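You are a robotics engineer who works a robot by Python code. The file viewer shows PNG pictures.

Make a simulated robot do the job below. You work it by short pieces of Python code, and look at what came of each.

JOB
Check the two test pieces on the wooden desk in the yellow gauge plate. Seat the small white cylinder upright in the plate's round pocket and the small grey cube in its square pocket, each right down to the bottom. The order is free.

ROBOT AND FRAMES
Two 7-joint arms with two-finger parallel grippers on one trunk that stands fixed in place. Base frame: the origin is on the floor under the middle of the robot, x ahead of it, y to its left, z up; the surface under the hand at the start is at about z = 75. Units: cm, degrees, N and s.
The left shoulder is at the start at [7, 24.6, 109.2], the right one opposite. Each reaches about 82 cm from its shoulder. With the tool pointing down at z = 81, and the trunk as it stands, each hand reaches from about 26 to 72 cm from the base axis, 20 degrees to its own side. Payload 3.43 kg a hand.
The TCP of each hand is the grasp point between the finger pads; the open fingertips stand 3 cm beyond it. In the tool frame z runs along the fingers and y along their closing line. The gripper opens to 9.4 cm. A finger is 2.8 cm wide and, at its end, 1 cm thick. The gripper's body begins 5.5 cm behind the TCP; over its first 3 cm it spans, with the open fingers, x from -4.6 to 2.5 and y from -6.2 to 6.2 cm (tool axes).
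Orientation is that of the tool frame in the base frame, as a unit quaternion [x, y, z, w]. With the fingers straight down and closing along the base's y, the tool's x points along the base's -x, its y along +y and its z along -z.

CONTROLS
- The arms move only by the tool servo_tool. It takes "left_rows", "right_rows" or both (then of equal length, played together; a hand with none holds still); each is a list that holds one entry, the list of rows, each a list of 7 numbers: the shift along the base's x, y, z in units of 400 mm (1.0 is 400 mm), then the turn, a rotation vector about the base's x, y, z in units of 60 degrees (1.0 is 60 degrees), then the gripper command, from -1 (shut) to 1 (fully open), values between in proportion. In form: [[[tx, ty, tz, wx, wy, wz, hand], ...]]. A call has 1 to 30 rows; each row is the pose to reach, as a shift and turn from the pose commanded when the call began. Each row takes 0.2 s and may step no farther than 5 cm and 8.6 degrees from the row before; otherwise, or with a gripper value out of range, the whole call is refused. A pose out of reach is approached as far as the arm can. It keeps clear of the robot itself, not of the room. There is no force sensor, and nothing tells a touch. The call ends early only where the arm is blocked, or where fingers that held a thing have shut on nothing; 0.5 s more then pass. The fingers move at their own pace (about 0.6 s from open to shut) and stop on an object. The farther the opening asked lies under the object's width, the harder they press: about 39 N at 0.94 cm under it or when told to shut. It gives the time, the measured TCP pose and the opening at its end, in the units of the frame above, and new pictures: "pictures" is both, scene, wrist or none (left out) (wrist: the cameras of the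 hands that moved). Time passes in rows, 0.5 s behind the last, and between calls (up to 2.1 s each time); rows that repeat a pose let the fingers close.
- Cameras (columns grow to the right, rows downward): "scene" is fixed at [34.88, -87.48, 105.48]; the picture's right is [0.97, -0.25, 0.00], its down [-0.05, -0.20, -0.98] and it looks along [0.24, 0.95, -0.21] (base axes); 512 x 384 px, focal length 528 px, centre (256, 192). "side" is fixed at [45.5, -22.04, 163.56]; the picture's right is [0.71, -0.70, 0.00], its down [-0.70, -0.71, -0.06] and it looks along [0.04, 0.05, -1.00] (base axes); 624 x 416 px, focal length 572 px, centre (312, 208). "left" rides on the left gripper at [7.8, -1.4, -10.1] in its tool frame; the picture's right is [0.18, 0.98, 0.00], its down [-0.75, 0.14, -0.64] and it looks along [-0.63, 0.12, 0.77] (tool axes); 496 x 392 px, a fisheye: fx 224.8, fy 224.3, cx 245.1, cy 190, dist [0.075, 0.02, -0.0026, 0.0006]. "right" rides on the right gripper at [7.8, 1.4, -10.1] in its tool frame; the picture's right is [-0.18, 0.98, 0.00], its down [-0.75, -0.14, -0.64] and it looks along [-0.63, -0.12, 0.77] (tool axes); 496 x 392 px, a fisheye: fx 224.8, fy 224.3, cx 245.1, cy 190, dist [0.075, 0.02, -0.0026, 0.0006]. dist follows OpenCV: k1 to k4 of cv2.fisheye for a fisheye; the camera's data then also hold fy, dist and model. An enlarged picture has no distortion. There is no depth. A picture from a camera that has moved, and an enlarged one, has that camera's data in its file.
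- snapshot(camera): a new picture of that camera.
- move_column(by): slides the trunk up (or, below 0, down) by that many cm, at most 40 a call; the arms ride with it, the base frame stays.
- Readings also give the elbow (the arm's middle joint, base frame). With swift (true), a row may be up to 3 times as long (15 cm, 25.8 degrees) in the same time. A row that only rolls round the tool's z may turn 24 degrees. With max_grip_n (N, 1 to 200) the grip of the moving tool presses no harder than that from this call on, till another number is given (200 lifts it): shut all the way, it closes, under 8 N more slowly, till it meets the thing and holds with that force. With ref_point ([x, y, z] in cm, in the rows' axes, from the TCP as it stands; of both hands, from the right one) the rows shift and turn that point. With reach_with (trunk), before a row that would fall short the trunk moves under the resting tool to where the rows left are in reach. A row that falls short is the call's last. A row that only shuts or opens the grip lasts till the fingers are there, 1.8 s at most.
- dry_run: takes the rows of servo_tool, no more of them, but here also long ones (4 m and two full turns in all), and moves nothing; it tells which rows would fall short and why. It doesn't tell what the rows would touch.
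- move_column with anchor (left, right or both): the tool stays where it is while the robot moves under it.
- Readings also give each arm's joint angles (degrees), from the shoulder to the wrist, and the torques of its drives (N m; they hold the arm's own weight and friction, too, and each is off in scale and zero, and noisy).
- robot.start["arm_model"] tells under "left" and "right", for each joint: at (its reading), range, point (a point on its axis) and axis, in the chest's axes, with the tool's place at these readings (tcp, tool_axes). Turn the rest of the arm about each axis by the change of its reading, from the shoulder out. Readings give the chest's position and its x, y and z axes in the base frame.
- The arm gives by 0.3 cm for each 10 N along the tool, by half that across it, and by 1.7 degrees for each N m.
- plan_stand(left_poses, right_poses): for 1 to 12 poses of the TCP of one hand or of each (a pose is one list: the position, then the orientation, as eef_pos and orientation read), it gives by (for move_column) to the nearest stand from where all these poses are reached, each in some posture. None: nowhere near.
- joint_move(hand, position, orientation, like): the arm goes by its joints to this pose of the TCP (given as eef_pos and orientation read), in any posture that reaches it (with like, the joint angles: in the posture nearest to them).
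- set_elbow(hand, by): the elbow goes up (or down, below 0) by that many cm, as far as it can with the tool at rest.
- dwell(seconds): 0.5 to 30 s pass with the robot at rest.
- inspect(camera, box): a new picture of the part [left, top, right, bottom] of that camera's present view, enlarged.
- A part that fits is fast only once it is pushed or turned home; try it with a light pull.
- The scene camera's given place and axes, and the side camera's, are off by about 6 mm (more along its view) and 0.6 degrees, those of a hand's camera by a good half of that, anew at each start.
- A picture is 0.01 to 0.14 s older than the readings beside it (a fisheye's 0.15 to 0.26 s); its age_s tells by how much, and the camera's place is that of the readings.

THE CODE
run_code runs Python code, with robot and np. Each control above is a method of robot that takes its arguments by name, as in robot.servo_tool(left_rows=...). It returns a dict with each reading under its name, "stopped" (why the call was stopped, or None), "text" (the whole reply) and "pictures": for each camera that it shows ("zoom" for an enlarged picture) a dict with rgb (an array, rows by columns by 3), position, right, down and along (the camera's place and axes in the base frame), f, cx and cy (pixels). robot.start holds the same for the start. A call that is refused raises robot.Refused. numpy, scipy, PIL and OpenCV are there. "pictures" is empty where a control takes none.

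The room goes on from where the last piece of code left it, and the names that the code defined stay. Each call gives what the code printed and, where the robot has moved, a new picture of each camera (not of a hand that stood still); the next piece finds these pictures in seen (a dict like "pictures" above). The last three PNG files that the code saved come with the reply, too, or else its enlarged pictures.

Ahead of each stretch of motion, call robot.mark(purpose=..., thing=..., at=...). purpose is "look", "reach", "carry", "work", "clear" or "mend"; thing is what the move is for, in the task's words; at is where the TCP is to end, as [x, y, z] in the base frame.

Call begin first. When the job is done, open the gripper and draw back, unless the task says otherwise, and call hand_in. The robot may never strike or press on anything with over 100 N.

Request:
begin()

```text
The code runs in /workdir/runs/start0.
time: 0.0
left_eef_pos: [54.23, 0.11, 102.68]
left_orientation: [0.0, 1.0, 0.0, 0.0]
left_finger_gap: 9.41
left_joint angles: [139.6, -8.2, 33.7, 70.1, 8.4, -85.6, 61.3]
left_joint torques: [21.64, 7.11, 2.56, -5.01, 0.03, 0.15, 0.04]
left_elbow: [27.17, 18.79, 129.01]
right_eef_pos: [45.0, -37.66, 106.98]
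right_orientation: [0.0, 1.0, -0.001, 0.0]
right_finger_gap: 9.39
right_joint angles: [152.3, 68.2, 44.4, 103.3, 69.6, 123.2, 165.5]
right_joint torques: [10.64, -8.29, 10.04, -3.06, -0.12, -0.1, -0.02]
right_elbow: [14.97, -50.68, 119.51]
trunk travel left (down, up): [-67.2, 16.8]
chest position: [-0.01, 0.05, 109.21]
chest axes: [[1.0, -0.0002, -0.0001], [0.0002, 1.0, 0.0002], [0.0001, -0.0002, 1.0]]
at 0 s; pictures: scene, right, left, side
```

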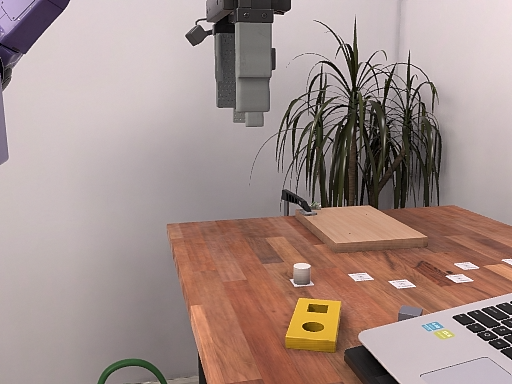

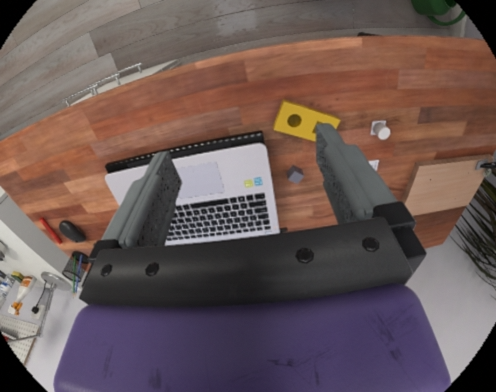

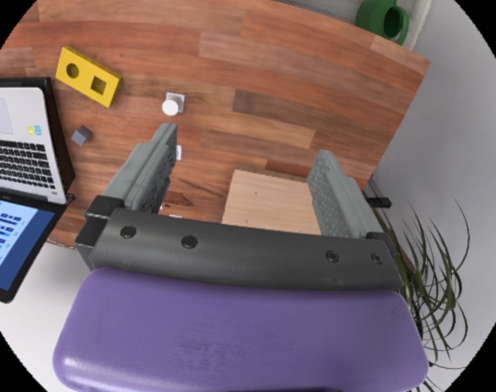

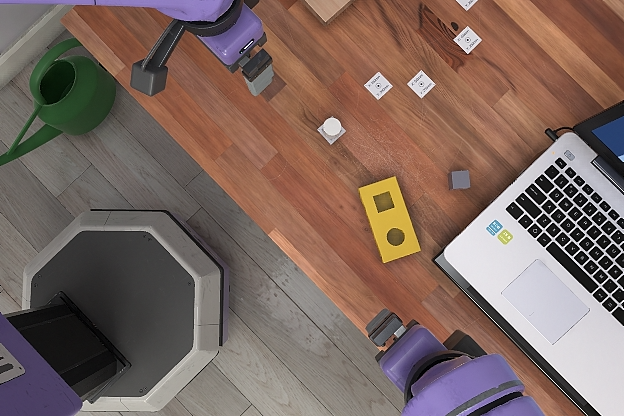

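```python
from PIL import Image
import cv2
s=robot.start
print(s.keys())
for k,v in s['pictures'].items():
    print(k,{a:b for a,b in v.items() if a!='rgb'})
print(s['arm_model'])
Z={}
def insp(name,cam,box):
    r=robot.inspect(camera=cam,box=box)
    p=r['pictures']['zoom']
    Z[name]=p
    print(name,p['rgb'].shape,{a:b for a,b in p.items() if a!='rgb'})
    Image.fromarray(p['rgb']).save(name+'.png')
    return p
insp('side_plate','side',[340,168,444,272])
insp('side_cyl','side',[300,100,364,164])
insp('side_cube','side',[428,148,492,212])
```

```text
dict_keys(['stopped', 'text', 'time', 'left_eef_pos', 'left_orientation', 'left_finger_gap', 'left_joint angles', 'left_joint torques', 'left_elbow', 'right_eef_pos', 'right_orientation', 'right_finger_gap', 'right_joint angles', 'right_joint torques', 'right_elbow', 'trunk travel left (down, up)', 'chest position', 'chest axes', 'pictures', 'arm_model'])
scene {'position': array([ 34.88, -87.48, 105.48]), 'right': array([ 0.9687, -0.2483,  0.    ]), 'down': array([-0.0517, -0.2015, -0.9781]), 'along': array([ 0.2429,  0.9475, -0.2081]), 'f': 527.5, 'cx': 256.0, 'cy': 192.0, 'age_s': 0.048}
right {'position': array([ 37.39, -36.25, 116.93]), 'right': array([0.1862, 0.9825, 0.0016]), 'down': array([ 0.7528, -0.1437,  0.6424]), 'along': array([ 0.6314, -0.1184, -0.7664]), 'f': 224.8, 'cx': 245.1, 'cy': 190.0, 'fy': 224.3, 'dist': array([ 0.075 ,  0.02  , -0.0026,  0.0006]), 'model': 'fisheye', 'age_s': 0.216}
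left {'position': array([ 46.42,  -1.44, 112.66]), 'right': array([-1.837e-01,  9.830e-01, -4.000e-04]), 'down': array([0.7531, 0.141 , 0.6426]), 'along': array([ 0.6317,  0.1178, -0.7662]), 'f': 224.8, 'cx': 245.1, 'cy': 190.0, 'fy': 224.3, 'dist': array([ 0.075 ,  0.02  , -0.0026,  0.0006]), 'model': 'fisheye', 'age_s': 0.169}
side {'position': array([ 45.5 , -22.04, 163.56]), 'right': array([ 0.7146, -0.6995,  0.    ]), 'down': array([-0.6981, -0.7131, -0.0644]), 'along': array([ 0.045 ,  0.046 , -0.9979]), 'f': 571.5, 'cx': 312.0, 'cy': 208.0, 'age_s': 0.029}
{'left': {'at': [139.59, -8.22, 33.7, 70.14, 8.41, -85.55, 61.25], 'range': [[-66.0, 170.0], [-23.0, 147.0], [-147.0, 147.0], [2.0, 144.0], [-164.0, 164.0], [-164.0, 164.0], [-172.0, 172.0]], 'point': [[6.98, 17.73, 0.0], [6.98, 24.65, 0.0], [12.56, 23.41, 6.55], [27.28, 18.88, 20.05], [36.68, 12.99, 19.46], [54.09, 0.14, 12.46], [54.09, 0.13, 6.96]], 'axis': [[0.0, -1.0, 0.0002], [-0.7616, 0.0001, 0.6481], [-0.6414, 0.1429, -0.7538], [0.4997, 0.8233, -0.2691], [-0.7654, 0.5651, 0.3078], [-0.7595, -0.416, 0.5], [-0.0004, 0.0004, 1.0]], 'slides': [False, False, False, False, False, False, False], 'tcp': [54.09, 0.13, -6.54], 'tool_axes': [[-1.0, 0.0004, -0.0004], [0.0004, 1.0, -0.0004], [0.0004, -0.0004, -1.0]]}, 'right': {'at': [152.31, 68.21, 44.39, 103.3, 69.6, 123.21, 165.46], 'range': [[-66.0, 170.0], [-23.0, 147.0], [-147.0, 147.0], [2.0, 144.0], [-164.0, 164.0], [-164.0, 164.0], [-172.0, 172.0]], 'point': [[6.98, -17.69, 0.01], [6.98, -24.61, 0.01], [8.48, -32.67, 2.87], [14.75, -50.72, 10.26], [25.2, -48.23, 13.1], [44.98, -37.62, 16.76], [44.98, -37.62, 11.26]], 'axis': [[0.0, -1.0, 0.0002], [0.8856, -0.0001, -0.4645], [0.1725, -0.9285, 0.3289], [-0.3112, 0.2655, 0.9125], [0.8698, 0.4664, 0.161], [0.2183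, 0.838, -0.5002], [0.0005, -0.0001, -1.0]], 'slides': [False, False, False, False, False, False, False], 'tcp': [44.99, -37.63, -2.24], 'tool_axes': [[-1.0, 0.0007, -0.0005], [0.0007, 1.0, -0.0001], [0.0005, -0.0001, -1.0]]}}
side_plate (416, 624, 3) {'position': array([ 45.5 , -22.04, 163.56]), 'right': array([ 0.7146, -0.6995,  0.    ]), 'down': array([-0.6981, -0.7131, -0.0644]), 'along': array([ 0.045 ,  0.046 , -0.9979]), 'f': 2285.9, 'cx': -8.0, 'cy': 160.0, 'age_s': 0.029}
side_cyl (416, 624, 3) {'position': array([ 45.5 , -22.04, 163.56]), 'right': array([ 0.7146, -0.6995,  0.    ]), 'down': array([-0.6981, -0.7131, -0.0644]), 'along': array([ 0.045 ,  0.046 , -0.9979]), 'f': 3714.6, 'cx': 182.0, 'cy': 702.0, 'age_s': 0.029}
side_cube (416, 624, 3) {'position': array([ 45.5 , -22.04, 163.56]), 'right': array([ 0.7146, -0.6995,  0.    ]), 'down': array([-0.6981, -0.7131, -0.0644]), 'along': array([ 0.045 ,  0.046 , -0.9979]), 'f': 3714.6, 'cx': -650.0, 'cy': 390.0, 'age_s': 0.029}
at 0 s; pictures: side_plate.png, side_cyl.png, side_cube.png
```

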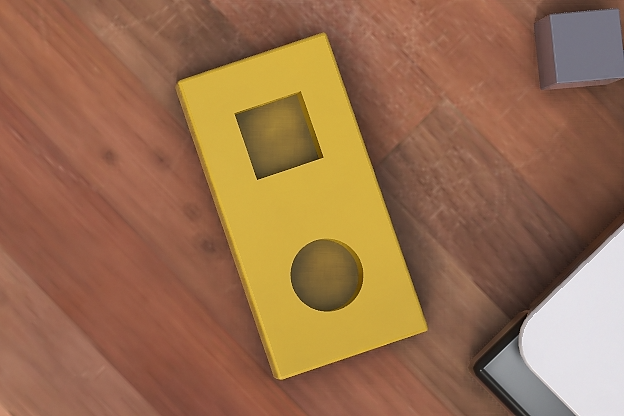

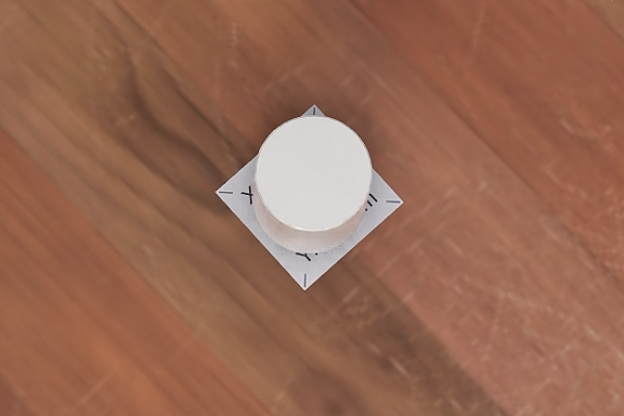

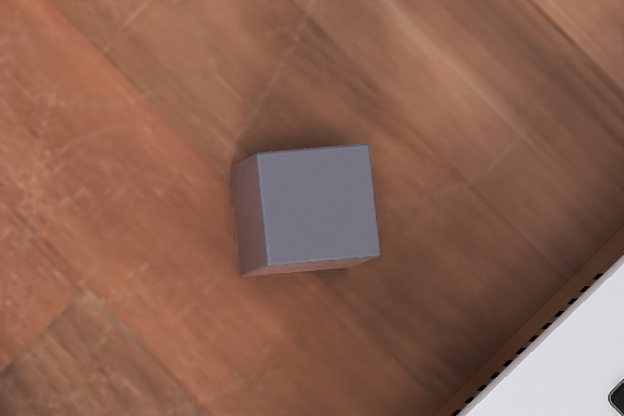

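```python
insp('sc_plate','scene',[270,288,356,360])
insp('sc_cyl','scene',[272,250,332,300])
insp('sc_cube','scene',[380,290,440,340])
```

```text
sc_plate (384, 512, 3) {'position': array([ 34.88, -87.48, 105.48]), 'right': array([ 0.9687, -0.2483,  0.    ]), 'down': array([-0.0517, -0.2015, -0.9781]), 'along': array([ 0.2429,  0.9475, -0.2081]), 'f': 2813.4, 'cx': -48.0, 'cy': -512.0, 'age_s': 0.048}
sc_cyl (384, 512, 3) {'position': array([ 34.88, -87.48, 105.48]), 'right': array([ 0.9687, -0.2483,  0.    ]), 'down': array([-0.0517, -0.2015, -0.9781]), 'along': array([ 0.2429,  0.9475, -0.2081]), 'f': 4051.3, 'cx': -97.3, 'cy': -445.4, 'age_s': 0.048}
sc_cube (384, 512, 3) {'position': array([ 34.88, -87.48, 105.48]), 'right': array([ 0.9687, -0.2483,  0.    ]), 'down': array([-0.0517, -0.2015, -0.9781]), 'along': array([ 0.2429,  0.9475, -0.2081]), 'f': 4051.3, 'cx': -926.7, 'cy': -752.6, 'age_s': 0.048}
at 0 s; pictures: sc_plate.png, sc_cyl.png, sc_cube.png
```

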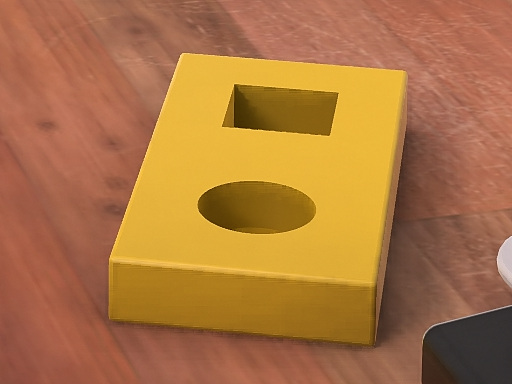

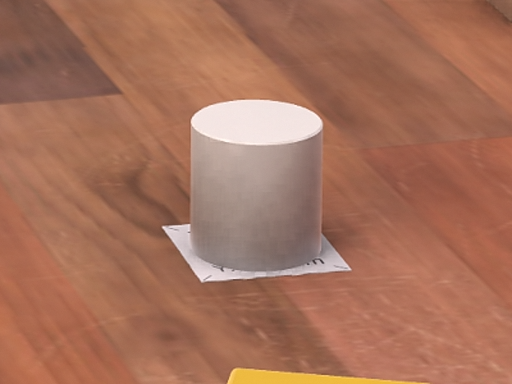

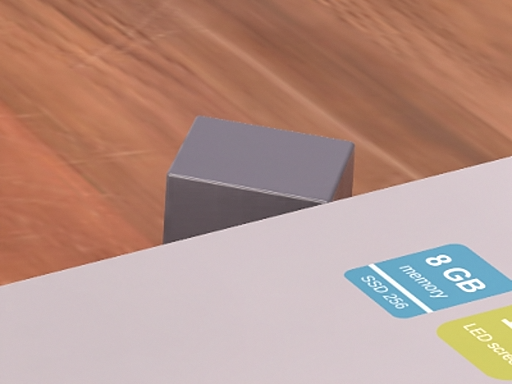

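```python
insp('l_plate','left',[45,35,135,115])
insp('l_cyl','left',[148,82,198,126])
insp('r_all','right',[265,90,400,195])
```

```text
l_plate (496, 496, 3) {'position': array([ 46.42,  -1.44, 112.66]), 'right': array([-1.837e-01,  9.830e-01, -4.000e-04]), 'down': array([0.7531, 0.141 , 0.6426]), 'along': array([ 0.6317,  0.1178, -0.7662]), 'f': 648.6, 'cx': 844.9, 'cy': 694.9, 'age_s': 0.169}
l_cyl (496, 496, 3) {'position': array([ 46.42,  -1.44, 112.66]), 'right': array([-1.837e-01,  9.830e-01, -4.000e-04]), 'down': array([0.7531, 0.141 , 0.6426]), 'along': array([ 0.6317,  0.1178, -0.7662]), 'f': 1850.3, 'cx': 895.5, 'cy': 1019.0, 'age_s': 0.169}
r_all (496, 496, 3) {'position': array([ 37.39, -36.25, 116.93]), 'right': array([0.1862, 0.9825, 0.0016]), 'down': array([ 0.7528, -0.1437,  0.6424]), 'along': array([ 0.6314, -0.1184, -0.7664]), 'f': 668.8, 'cx': -59.6, 'cy': 419.0, 'age_s': 0.216}
at 0 s; pictures: l_plate.png, l_cyl.png, r_all.png
```

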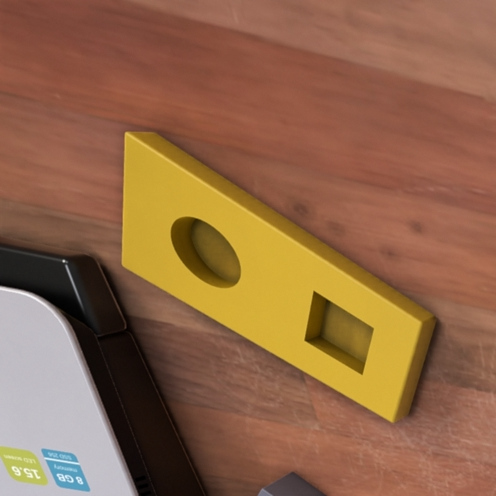

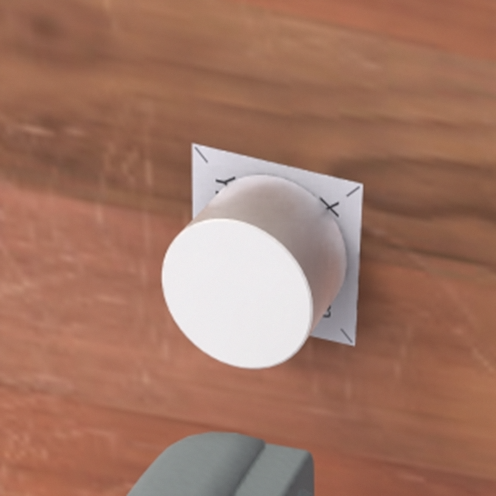

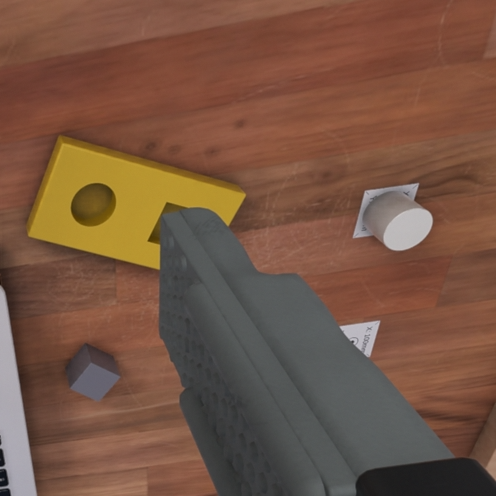

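```python
from scipy.spatial.transform import Rotation as Rot
from scipy.optimize import least_squares
np.set_printoptions(precision=3,suppress=True,linewidth=150)
def camR(p):
    R=np.array([p['right'],p['down'],p['along']],float).T
    U,_,Vt=np.linalg.svd(R); return U@Vt
def ray(p,uv):
    if p.get('model')=='fisheye':
        K=np.array([[p['f'],0,p['cx']],[0,p['fy'],p['cy']],[0,0,1.]])
        x=cv2.fisheye.undistortPoints(np.array([[uv]],float),K,np.array(p['dist'],float))[0,0]
    else:
        x=[(uv[0]-p['cx'])/p['f'],(uv[1]-p['cy'])/p['f']]
    d=camR(p)@np.array([x[0],x[1],1.]); return np.array(p['position'],float),d/np.linalg.norm(d)
def onz(p,uv,z):
    o,d=ray(p,uv); return o+d*(z-o[2])/d[2]
def tri(obs):
    A=np.zeros((3,3));b=np.zeros(3);rs=[]
    for n,uv in obs:
        o,d=ray(Z[n],uv);M=np.eye(3)-np.outer(d,d);A+=M;b+=M@o;rs.append((o,M))
    X=np.linalg.solve(A,b)
    return X,[round(float(np.linalg.norm(M@(X-o))),2) for o,M in rs]
F={
'sq1':[('side_plate',(235,113)),('sc_plate',(234,84)),('l_plate',(374,328))],
'sq2':[('side_plate',(301.5,91.5)),('sc_plate',(338,93)),('l_plate',(362,374))],
'sq3':[('side_plate',(323.5,157.5)),('sc_plate',(331,136)),('l_plate',(304,341)),('r_all',(148,241))],
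'sq4':[('side_plate',(257.5,179.5)),('sc_plate',(222,126)),('l_plate',(314,291)),('r_all',(167,202))],
'rd':[('side_plate',(327,275)),('sc_plate',(257,207)),('l_plate',(206,251.5)),('r_all',(93.5,205))],
'cyl':[('side_cyl',(313.5,173.5)),('sc_cyl',(257,122)),('l_cyl',(237,293)),('r_all',(408,229))],
'cu1':[('side_cube',(257,153)),('sc_cube',(198,116))],
'cu2':[('side_cube',(369,144)),('sc_cube',(354,142))],
'cu3':[('side_cube',(380,256)),('sc_cube',(328,202))],
'cu4':[('side_cube',(267,265)),('sc_cube',(168,175))],
}
for k,o in F.items(): print(k,*tri(o))
for uv in [(235,113),(301.5,91.5),(323.5,157.5),(257.5,179.5),(327,275),(178,82),(325,33),(428,330),(279,379)]: print(onz(Z['side_plate'],uv,76.5))
```

```text
sq1 [ 57.923 -23.623  75.377] [0.58, 0.79, 0.33]
sq2 [ 60.331 -24.842  75.378] [0.57, 0.75, 0.32]
sq3 [ 59.091 -26.951  75.562] [0.42, 0.94, 0.42, 0.63]
sq4 [ 56.656 -25.755  75.559] [0.4, 0.96, 0.41, 0.61]
rd [ 55.932 -30.262  75.583] [0.37, 0.92, 0.45, 0.51]
cyl [ 60.884 -11.271  76.585] [0.46, 1.15, 0.42, 0.9]
cu1 [ 69.195 -29.226  76.309] [0.54, 0.54]
cu2 [ 71.192 -30.922  76.351] [0.51, 0.51]
cu3 [ 69.465 -32.963  76.4  ] [0.5, 0.5]
cu4 [ 67.475 -31.263  76.336] [0.55, 0.55]
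[ 57.323 -23.236  76.5  ]
[ 59.721 -24.429  76.5  ]
[ 58.536 -26.808  76.5  ]
[ 56.144 -25.643  76.5  ]
[ 55.468 -30.073  76.5  ]
[ 56.603 -20.866  76.5  ]
[ 61.952 -23.465  76.5  ]
[ 56.736 -34.234  76.5  ]
[ 51.384 -31.589  76.5  ]
at 0 s; pictures: none, as the robot has not moved
```

```python
def proj(p,X,pose=None):
    X=np.atleast_2d(X)
    o,R=(np.array(p['position'],float),camR(p)) if pose is None else pose
    c=(X-o)@R
    if p.get('model')=='fisheye':
        r=np.hypot(c[:,0],c[:,1])+1e-12;th=np.arctan2(r,c[:,2]);k=p['dist']
        td=th*(1+k[0]*th**2+k[1]*th**4+k[2]*th**6+k[3]*th**8)
        return np.c_[p['cx']+p['f']*td*c[:,0]/r,p['cy']+p['fy']*td*c[:,1]/r]
    return np.c_[p['cx']+p['f']*c[:,0]/c[:,2],p['cy']+p['f']*c[:,1]/c[:,2]]
def grab(name,cam,box):
    p=robot.inspect(camera=cam,box=[int(round(b)) for b in box])['pictures']['zoom'];Z[name]=p;return p
def ortho(p,x0,x1,y0,y1,z,res=0.05,pose=None):
    xs=np.arange(x0,x1,res);ys=np.arange(y0,y1,res)
    XX,YY=np.meshgrid(xs,ys,indexing='ij')
    uv=proj(p,np.c_[XX.ravel(),YY.ravel(),np.full(XX.size,z)],pose)-0.5
    m=uv.reshape(XX.shape+(2,)).astype(np.float32)
    return cv2.remap(p['rgb'],m[...,0],m[...,1],cv2.INTER_CUBIC,borderValue=0)
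S0=robot.start['pictures']
ims=[ortho(S0[k],38,88,-50,15,74,0.125) for k in ['side','scene','left','right']]
Image.fromarray(np.vstack([np.hstack(ims[:2]),np.hstack(ims[2:])])).save('o.png')
def quat(yaw,pitch=0,roll=0):
    # pitch>0: fingertips lean forward (away from the hand camera)
    return (Rot.from_euler('z',yaw,degrees=True)*Rot.from_euler('x',roll,degrees=True)*Rot.from_euler('y',-pitch,degrees=True)*Rot.from_quat([0,1,0,0])).as_quat()
for pit in [0,10,20]:
    for nm,P,yaw in [('cube',[69.3,-31.1,78.6],-40),('cubeup',[69.3,-31.1,85],-40),('sq',[58.5,-25.3,79],-26.5),('cyl',[60.9,-11.3,78.6],0),('rd',[55.9,-30.2,79],-26.5)]:
        r=robot.plan_stand(right_poses=[P+list(map(float,quat(yaw,pit)))])
        print(pit,nm,r['text'][:200])
```

```text
0 cube by: None
0 cubeup by: None
0 sq by: -10.0
0 cyl by: -10.0
0 rd by: 0.0
10 cube by: None
10 cubeup by: None
10 sq by: 0.0
10 cyl by: -10.0
10 rd by: 0.0
20 cube by: -10.0
20 cubeup by: 0.0
20 sq by: 0.0
20 cyl by: -10.0
20 rd by: 0.0
at 0 s; pictures: scene, side, o.png
```

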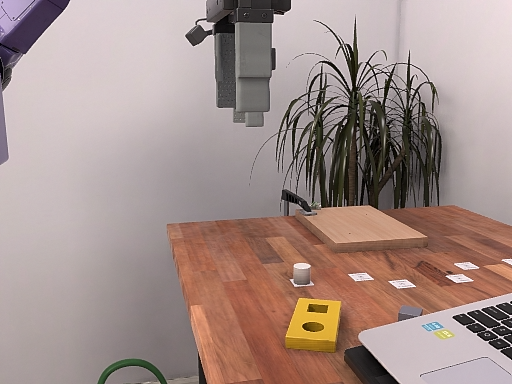

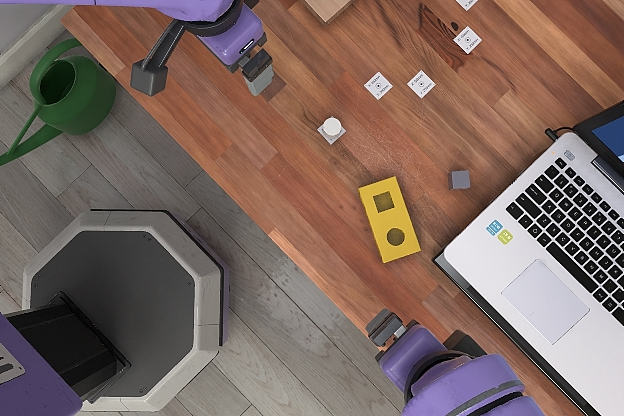

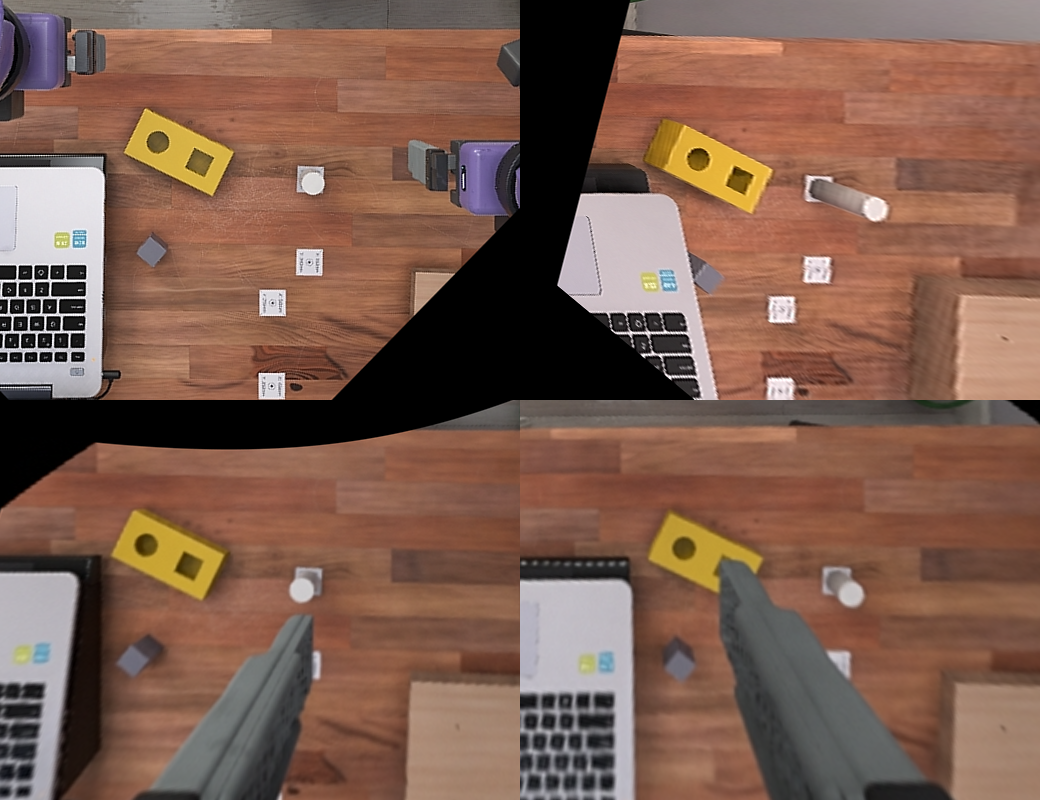

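```python
import time
t0=time.time()
T={'side':[],'scene':[],'left':[],'right':[]}
def tiles(cam,x0,x1,y0,y1,w,h,tag):
    out=[]
    nx=int(np.ceil((x1-x0-w)/(w*0.85)))+1;ny=int(np.ceil((y1-y0-h)/(h*0.85)))+1
    for x in np.linspace(x0,x1-w,nx):
        for y in np.linspace(y0,y1-h,ny):
            out.append(grab(f'{tag}_{int(x)}_{int(y)}',cam,[x,y,x+w,y+h]))
    return out
T['side']=tiles('side',180,590,0,330,156,104,'t0s')
T['scene']=tiles('scene',165,512,215,384,100,75,'t0c')
T['left']=tiles('left',30,400,10,190,100,100,'t0l')
T['right']=tiles('right',200,480,45,240,100,100,'t0r')
print({k:len(v) for k,v in T.items()},time.time()-t0)
def mosaic(ts,box,z,res,pose=None):
    x0,x1,y0,y1=box
    xs=np.arange(x0,x1,res);ys=np.arange(y0,y1,res)
    XX,YY=np.meshgrid(xs,ys,indexing='ij');P=np.c_[XX.ravel(),YY.ravel(),np.full(XX.size,z)]
    acc=np.zeros(XX.shape+(3,));W=np.zeros(XX.shape)
    for p in ts:
        uv=(proj(p,P,pose)-0.5).reshape(XX.shape+(2,)).astype(np.float32)
        h,w=p['rgb'].shape[:2]
        wt=np.clip(np.minimum(np.minimum(uv[...,0]-2,w-3-uv[...,0]),np.minimum(uv[...,1]-2,h-3-uv[...,1])),0,40)
        acc+=cv2.remap(cv2.GaussianBlur(p['rgb'],(0,0),0.6),uv[...,0],uv[...,1],cv2.INTER_LINEAR)*wt[...,None];W+=wt
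    return (acc/np.maximum(W,1e-6)[...,None]).astype(np.uint8)
BOX=(40,92,-46,18);RES=0.05
M0={k:mosaic(T[k],BOX,74.5,RES) for k in T}
im=np.vstack([np.hstack([M0['side'],M0['scene']]),np.hstack([M0['left'],M0['right']])])
Image.fromarray(im).resize((im.shape[1]*3//5,im.shape[0]*3//5),Image.LANCZOS).save('o.png')
```

```text
{'side': 12, 'scene': 12, 'left': 10, 'right': 12} 24.364612817764282
at 0 s; pictures: o.png
```

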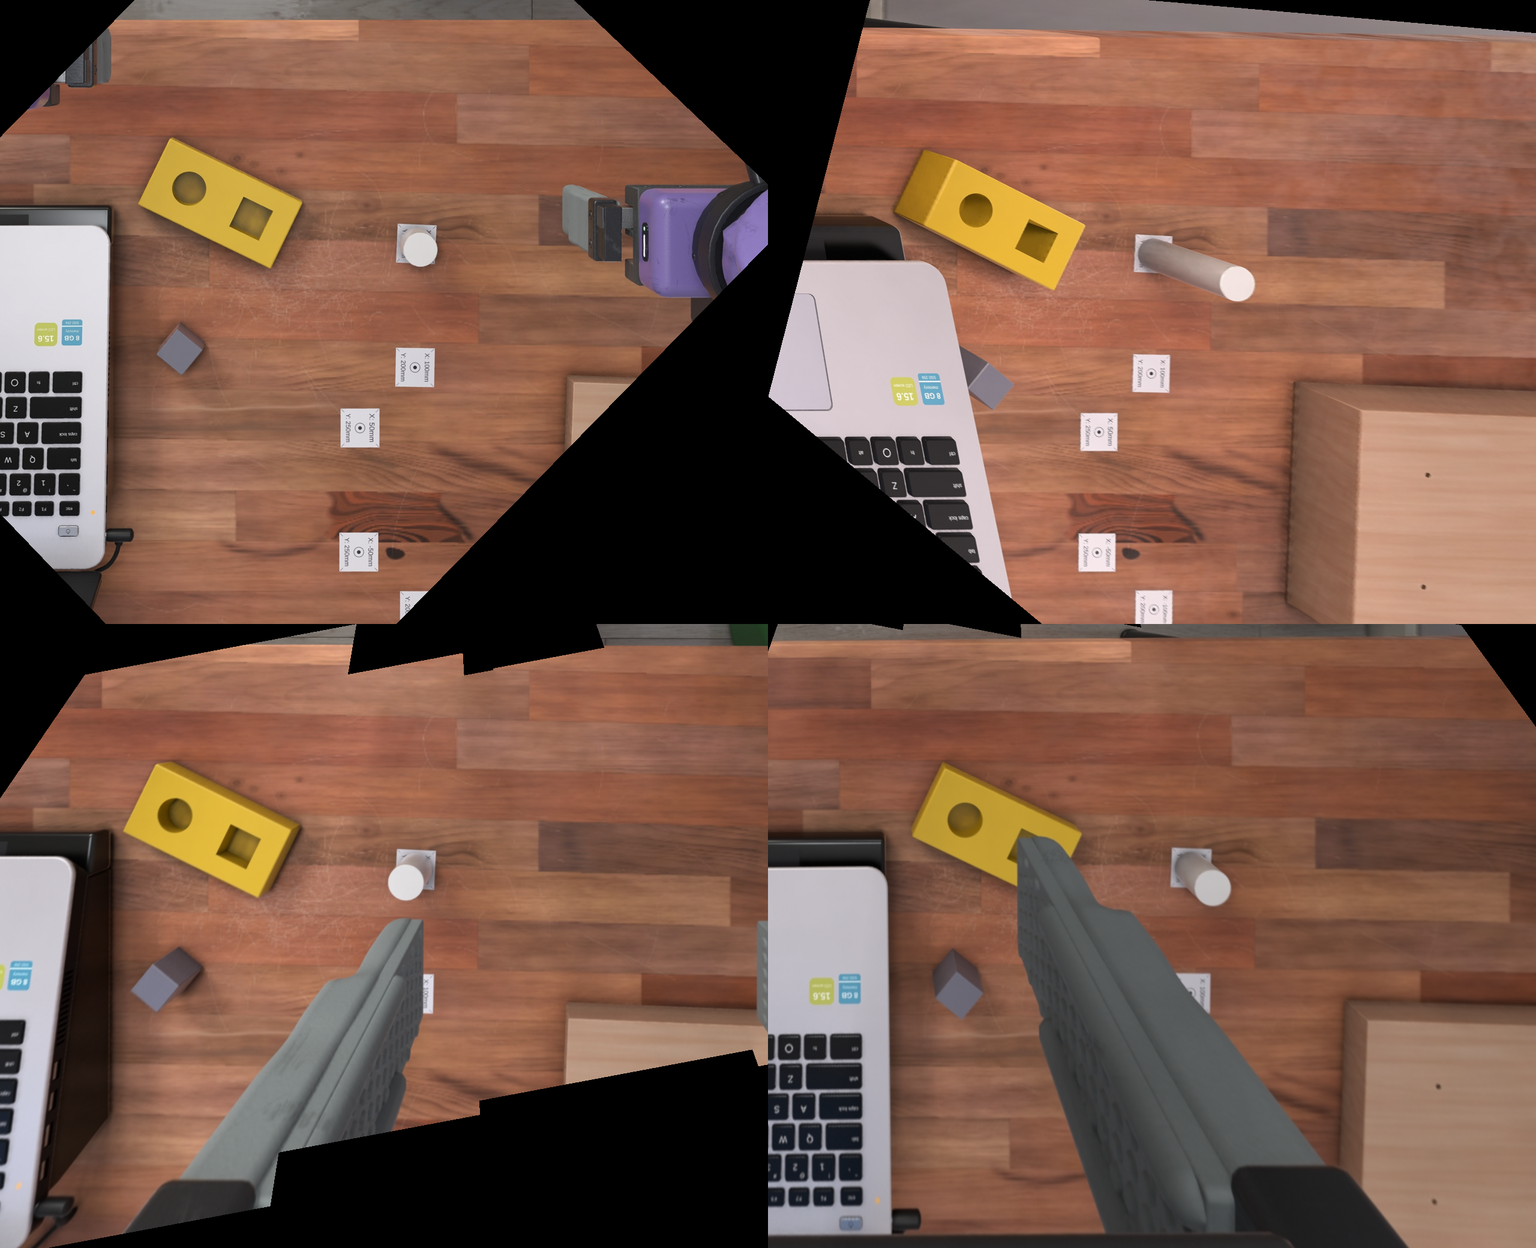

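```python
V={k:dict(ts=T[k],cam=k,nom=(np.array(T[k][0]['position'],float),camR(T[k][0]))) for k in T}
for v in V.values(): v['pose']=v['nom']
def corr(nom,d):
    return nom[0]+nom[1]@d[:3], nom[1]@Rot.from_rotvec(np.radians(d[3:])).as_matrix()
def prep(m,s1=1.2,s2=10):
    g=np.log(m.astype(np.float32).mean(2)+10)
    return cv2.GaussianBlur(g,(0,0),s1)-cv2.GaussianBlur(g,(0,0),s2)
def woodmask(m):
    h=cv2.cvtColor(m,cv2.COLOR_RGB2HSV)
    return ((h[...,0]<17)|(h[...,0]>175))&(h[...,1]>70)&(h[...,2]>40)
def excl(box,res):
    xs=np.arange(box[0],box[1],res);ys=np.arange(box[2],box[3],res);XX,YY=np.meshgrid(xs,ys,indexing='ij')
    bad=((XX>69.5)&(YY>-3.5))|(XX<43)|((XX>56)&(YY<-35))
    lab=np.zeros_like(bad)
    for c in [(70.8,-12.2),(75.8,-16.8),(86,-16.9)]:
        lab|=(abs(XX-c[0])<2.4)&(abs(YY-c[1])<3.6)
    return bad,lab
def match(a,b,box,z,res=0.05,P=36,S=60,step=30,thr=0.6,labels=False):
    ma=mosaic(V[a]['ts'],box,z,res,V[a]['pose']);mb=mosaic(V[b]['ts'],box,z,res,V[b]['pose'])
    bad,lab=excl(box,res)
    if not labels: lab[:]=False
    ka=(woodmask(ma)|(lab&(ma.sum(2)>0)))&~bad;kb=(woodmask(mb)|(lab&(mb.sum(2)>0)))&~bad
    ga,gb=prep(ma),prep(mb);out=[]
    for i in range(P+S,ga.shape[0]-P-S,step):
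        for j in range(P+S,ga.shape[1]-P-S,step):
            if ka[max(i-P-8,0):i+P+8,max(j-P-8,0):j+P+8].mean()<0.995: continue
            c=cv2.matchTemplate(gb[i-P-S:i+P+S+1,j-P-S:j+P+S+1],ga[i-P:i+P+1,j-P:j+P+1],cv2.TM_CCOEFF_NORMED)
            u,w=np.unravel_index(c.argmax(),c.shape)
            if c[u,w]<thr or min(u,w)<1 or max(u,w)>2*S-1: continue
            ii,jj=i+u-S,j+w-S
            if kb[max(ii-P-8,0):ii+P+8,max(jj-P-8,0):jj+P+8].mean()<0.995: continue
            g=np.array([c[u+1,w]-c[u-1,w],c[u,w+1]-c[u,w-1]])/2
            hxy=(c[u+1,w+1]+c[u-1,w-1]-c[u+1,w-1]-c[u-1,w+1])/4
            H=-np.array([[c[u+1,w]+c[u-1,w]-2*c[u,w],hxy],[hxy,c[u,w+1]+c[u,w-1]-2*c[u,w]]],float)
            ev,E=np.linalg.eigh(H)
            if ev[0]<=2e-4: continue
            d=np.linalg.solve(H,g)
            if abs(d).max()>1.2: continue
            sig=np.sqrt((1-c[u,w])/ev/60+0.15**2)*res
            Xa=np.array([box[0]+i*res,box[2]+j*res,z]);Xb=np.array([box[0]+(ii+d[0])*res,box[2]+(jj+d[1])*res,z])
            out.append(((Xa-V[a]['pose'][0])@V[a]['pose'][1],(Xb-V[b]['pose'][0])@V[b]['pose'][1],(E/sig).T,c[u,w]))
    return [np.array(x) for x in zip(*out)]
MT={}
camof={'side_plate':'side','side_cyl':'side','side_cube':'side','sc_plate':'scene','sc_cyl':'scene','sc_cube':'scene','l_plate':'left','l_cyl':'left','r_all':'right'}
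PT={k:[(camof[n],np.array([(uv[0]-Z[n]['cx'])/Z[n]['f'],(uv[1]-Z[n]['cy'])/Z[n]['f'],1])) for n,uv in o] for k,o in F.items()}
CAMS=['side','scene','left','right']
CAL={c:np.zeros(6) for c in CAMS};ZT=74.5
def bundle(verbose=True):
    global ZT
    hv=[k for k in V if V[k]['cam'] in('left','right')]
    def poses(x):
        out={}
        for k,v in V.items():
            i=CAMS.index(v['cam']);d=x[1+6*i:7+6*i].copy()
            if k in hv: j=hv.index(k);d+=x[25+6*j:31+6*j]
            out[k]=corr(v['nom'],d)
        return out
    def trip(o,ps):
        A=np.zeros((3,3));b=np.zeros(3);rs=[]
        for n,r in o:
            d=ps[n][1]@r;d/=np.linalg.norm(d);M=np.eye(3)-np.outer(d,d);A+=M;b+=M@ps[n][0];rs.append((ps[n][0],M))
        X=np.linalg.solve(A,b);return X,np.concatenate([M@(X-o) for o,M in rs])
    def mres(x,ps,key):
        a,b=key;ra,rb,W,_=MT[key];XY=[]
        for n,r in((a,ra),(b,rb)):
            d=r@ps[n][1].T;XY.append((ps[n][0]+d*((x[0]-ps[n][0][2])/d[:,2])[:,None])[:,:2])
        return np.einsum('nij,nj->ni',W,XY[0]-XY[1]),XY[0]-XY[1]
    rob=lambda r:np.sign(r)*np.sqrt(4*np.log1p(r**2/4))
    def f(x):
        ps=poses(x);r=[[(x[0]-75)/0.7]]
        r.append(x[1:25]/np.array([.4,.4,.7,.4,.4,.4]*2+[.22,.22,.35,.22,.22,.22]*2))
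        r.append(x[25:]/np.array([.05,.05,.05,.08,.08,.08]*len(hv)))
        for key in MT: r.append(0.6*rob(mres(x,ps,key)[0].ravel()))
        for o in PT.values(): r.append(trip(o,ps)[1]/0.04)
        return np.concatenate(r)
    x0=np.r_[ZT,np.concatenate([CAL[c] for c in CAMS]),np.concatenate([V[k].get('d',np.zeros(6)) for k in hv])]
    s=least_squares(f,x0);x=s.x;ps=poses(x);ZT=x[0]
    sd=np.sqrt(np.diag(np.linalg.inv(s.jac.T@s.jac)))
    for k in V: V[k]['pose']=ps[k]
    for i,c in enumerate(CAMS): CAL[c]=x[1+6*i:7+6*i]
    for j,k in enumerate(hv): V[k]['d']=x[25+6*j:31+6*j]
    if verbose:
        print('zt',x[0],sd[0])
        for i,c in enumerate(CAMS): print(c,CAL[c],sd[1+6*i:7+6*i])
        for k in hv: print(' view',k,V[k]['d'])
        for key in MT:
            a,b=mres(x,ps,key);print(key,len(a),np.median(abs(a),0),np.median(abs(b),0))
        for k,o in PT.items():
            X,r=trip(o,ps);print(k,X,abs(r).max().round(3))
bundle()
for S in (24,8):
    for a,b in [('side','scene'),('side','left'),('side','right'),('left','right'),('left','scene')]:
        MT[(a,b)]=match(a,b,BOX,ZT,S=S,labels=(a,b)==('side','scene'))
    bundle(S==8)
```

```text
zt 75.0 0.7
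side [ 0.062 -0.046  0.14   0.028  0.001 -0.041] [0.339 0.34  0.383 0.236 0.235 0.206]
scene [-0.44  -0.356 -0.639  0.546 -0.808 -0.137] [0.286 0.322 0.462 0.262 0.197 0.351]
left [ 0.009  0.05  -0.018  0.007  0.053 -0.168] [0.2   0.18  0.25  0.204 0.204 0.164]
right [ 0.008 -0.028  0.413 -0.006 -0.188  0.201] [0.186 0.18  0.272 0.197 0.197 0.17 ]
 view left [ 0.     0.003 -0.     0.001  0.007 -0.022]
 view right [ 0.    -0.001  0.008 -0.001 -0.025  0.027]
sq1 [ 57.433 -23.199  76.361] 0.016
sq2 [ 59.823 -24.389  76.364] 0.017
sq3 [ 58.683 -26.781  76.377] 0.027
sq4 [ 56.275 -25.611  76.37 ] 0.019
rd [ 55.584 -30.06   76.352] 0.044
cyl [ 60.35  -11.346  77.548] 0.02
cu1 [ 68.468 -28.862  77.426] 0.003
cu2 [ 70.467 -30.531  77.46 ] 0.01
cu3 [ 68.788 -32.552  77.457] 0.008
cu4 [ 66.794 -30.878  77.402] 0.011
zt 75.34312684127748 0.27464837239340195
side [ 0.086  0.178  0.657  0.132  0.001 -0.085] [0.154 0.159 0.331 0.024 0.021 0.129]
scene [-0.297 -0.837 -0.122  0.514 -0.942  0.126] [0.209 0.205 0.38  0.003 0.126 0.026]
left [-0.287  0.042 -0.109  0.096  0.092 -0.233] [0.182 0.151 0.202 0.076 0.105 0.115]
right [ 0.274 -0.166  0.442 -0.234 -0.247  0.174] [0.165 0.143 0.196 0.075 0.105 0.115]
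 view left [-0.015  0.002 -0.002  0.013  0.012 -0.031]
 view right [ 0.014 -0.009  0.009 -0.031 -0.033  0.023]
('side', 'scene') 325 [0.583 0.246] [0.002 0.006]
('side', 'left') 269 [0.301 0.215] [0.002 0.003]
('side', 'right') 269 [0.3   0.297] [0.002 0.004]
('left', 'right') 334 [0.369 0.317] [0.003 0.005]
('left', 'scene') 302 [0.456 0.304] [0.003 0.007]
sq1 [ 57.264 -23.219  76.933] 0.026
sq2 [ 59.629 -24.394  76.923] 0.034
sq3 [ 58.503 -26.745  76.94 ] 0.04
sq4 [ 56.121 -25.592  76.945] 0.011
rd [ 55.446 -29.98   76.923] 0.058
cyl [ 60.127 -11.522  78.105] 0.026
cu1 [ 68.204 -28.812  77.933] 0.002
cu2 [ 70.185 -30.461  77.955] 0.004
cu3 [ 68.527 -32.46   77.956] 0.0
cu4 [ 66.551 -30.805  77.913] 0.017
at 0 s; pictures: none, as the robot has not moved
```

```python
from scipy.ndimage import map_coordinates,gaussian_filter1d
SZ={'side':(104,69),'scene':(85,64),'left':(70,70),'right':(70,70)}
def zoomat(name,cam,X,pose,full=None,sz=None):
    full=full or S0[cam];uv=proj(full,np.array(X,float),pose)[0];w,h=sz or SZ[cam]
    return grab(name,cam,[uv[0]-w/2,uv[1]-h/2,uv[0]+w/2,uv[1]+h/2])
def edgepts(p,pose,P,Tn,rng=5,minG=2.0):
    uv=proj(p,P,pose);t=proj(p,P+0.01*Tn,pose)-uv;t/=np.linalg.norm(t,axis=1)[:,None];n=np.c_[-t[:,1],t[:,0]]
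    s=np.arange(-rng-3,rng+3.01,0.25);img=p['rgb'].astype(float);out=[];ok=[]
    for a,tt,nn in zip(uv,t,n):
        q=a-0.5+s[:,None,None]*nn+np.arange(-2,3)[None,:,None]*tt
        pr=np.stack([map_coordinates(img[...,c],[q[...,1],q[...,0]],order=1,mode='nearest').mean(1) for c in range(3)],1)
        g=np.linalg.norm(gaussian_filter1d(pr,3,axis=0,order=1),axis=1)*4
        g2=g.copy();g2[abs(s)>rng]=0;i=g2.argmax()
        d=(g[i-1]-g[i+1])/(2*(g[i-1]-2*g[i]+g[i+1])-1e-9)
        out.append(a+nn*(s[i]+0.25*np.clip(d,-1,1)));ok.append(g[i]>minG and abs(s[i])<rng and 3<a[0]<img.shape[1]-3 and 3<a[1]<img.shape[0]-3)
    return np.array(out),n,np.array(ok)
def sqm(c,yaw,a,n=12,R=None):
    R=Rot.from_euler('z',yaw,degrees=True).as_matrix() if R is None else R;P=[];Tn=[]
    for k in range(4):
        Q=R@Rot.from_euler('z',90*k,degrees=True).as_matrix()
        for s in np.linspace(-0.4,0.4,n): P.append(c+Q@[a/2,s*a,0]);Tn.append(Q[:,1])
    return np.array(P),np.array(Tn)
def cim(c,d,n=48,R=np.eye(3)):
    th=np.arange(n)*2*np.pi/n
    return c+d/2*np.c_[np.cos(th),np.sin(th),0*th]@R.T,np.c_[-np.sin(th),np.cos(th),0*th]@R.T
def fit(model,x0,views,rngs=(6,3,2),prior=None,show=None):
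    x=np.array(x0,float)
    for rng in rngs:
        E=[edgepts(p,ps,*model(x,i),rng) for i,(p,ps) in enumerate(views)]
        def f(x):
            r=[((proj(p,model(x,i)[0],ps)-e)*n).sum(1)[ok] for i,((p,ps),(e,n,ok)) in enumerate(zip(views,E))]
            if prior: r.append(prior(x))
            return np.concatenate(r)
        s=least_squares(f,x,loss='soft_l1',f_scale=0.4);x=s.x
    if show:
        ims=[]
        for i,((p,ps),(e,n,ok)) in enumerate(zip(views,E)):
            uv=proj(p,model(x,i)[0],ps);c=(uv.max(0)+uv.min(0))/2;h=(uv.max(0)-uv.min(0)).max()/2+20;k=250/h
            im=cv2.warpAffine(p['rgb'],np.array([[k,0,250-(c[0]-.5)*k],[0,k,250-(c[1]-.5)*k]]),(500,500),flags=cv2.INTER_CUBIC)
            for q,o in zip((uv-c)*k+250,ok): cv2.circle(im,(int(q[0]*16),int(q[1]*16)),20,(255,0,0) if o else (0,0,255),-1,cv2.LINE_AA,4)
            ims.append(im)
        Image.fromarray(np.hstack(ims)).save(show)
    return x,float(np.sqrt(np.mean(s.fun**2)))
OB={'sq':[57.88,-25.0,76.93],'rd':[55.45,-29.98,76.93],'cyl':[60.13,-11.52,78.1],'cu':[68.37,-30.63,77.94]}
for o,X in OB.items():
    for c in CAMS: zoomat(f'z0_{o}_{c}',c,X,V[c]['pose'])
vw=lambda o,cs:[(Z[f'z0_{o}_{c}'],V[c]['pose']) for c in cs]
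G={}
def fitall(show=False):
    G['sq'],e1=fit(lambda x,i:sqm(x[:3],x[3],x[4]),G.get('sq',OB['sq']+[-26,2.63]),vw('sq',CAMS[:3]),show='a.png' if show else None)
    G['rd'],e2=fit(lambda x,i:cim(x[:3],x[3]),G.get('rd',OB['rd']+[2.77]),vw('rd',CAMS))
    G['cyl'],e3=fit(lambda x,i:cim(x[:3],x[3]),G.get('cyl',OB['cyl']+[2.7]),vw('cyl',CAMS),show='b.png' if show else None)
    G['cu'],e4=fit(lambda x,i:sqm(x[:3],x[3],x[4]),G.get('cu',OB['cu']+[-40,2.58]),vw('cu',CAMS),show='c.png' if show else None)
    print(G,e1,e2,e3,e4)
fitall(True)
```

```text
{'sq': array([ 57.883, -24.986,  76.932, -25.835,   2.657]), 'rd': array([ 55.465, -29.982,  76.928,   2.735]), 'cyl': array([ 60.152, -11.513,  78.104,   2.715]), 'cu': array([ 68.357, -30.639,  77.948, -39.407,   2.597])} 0.10346645960105011 0.11671323315027221 0.40895172975396704 0.5595229376489287
at 0 s; pictures: a.png, b.png, c.png
```

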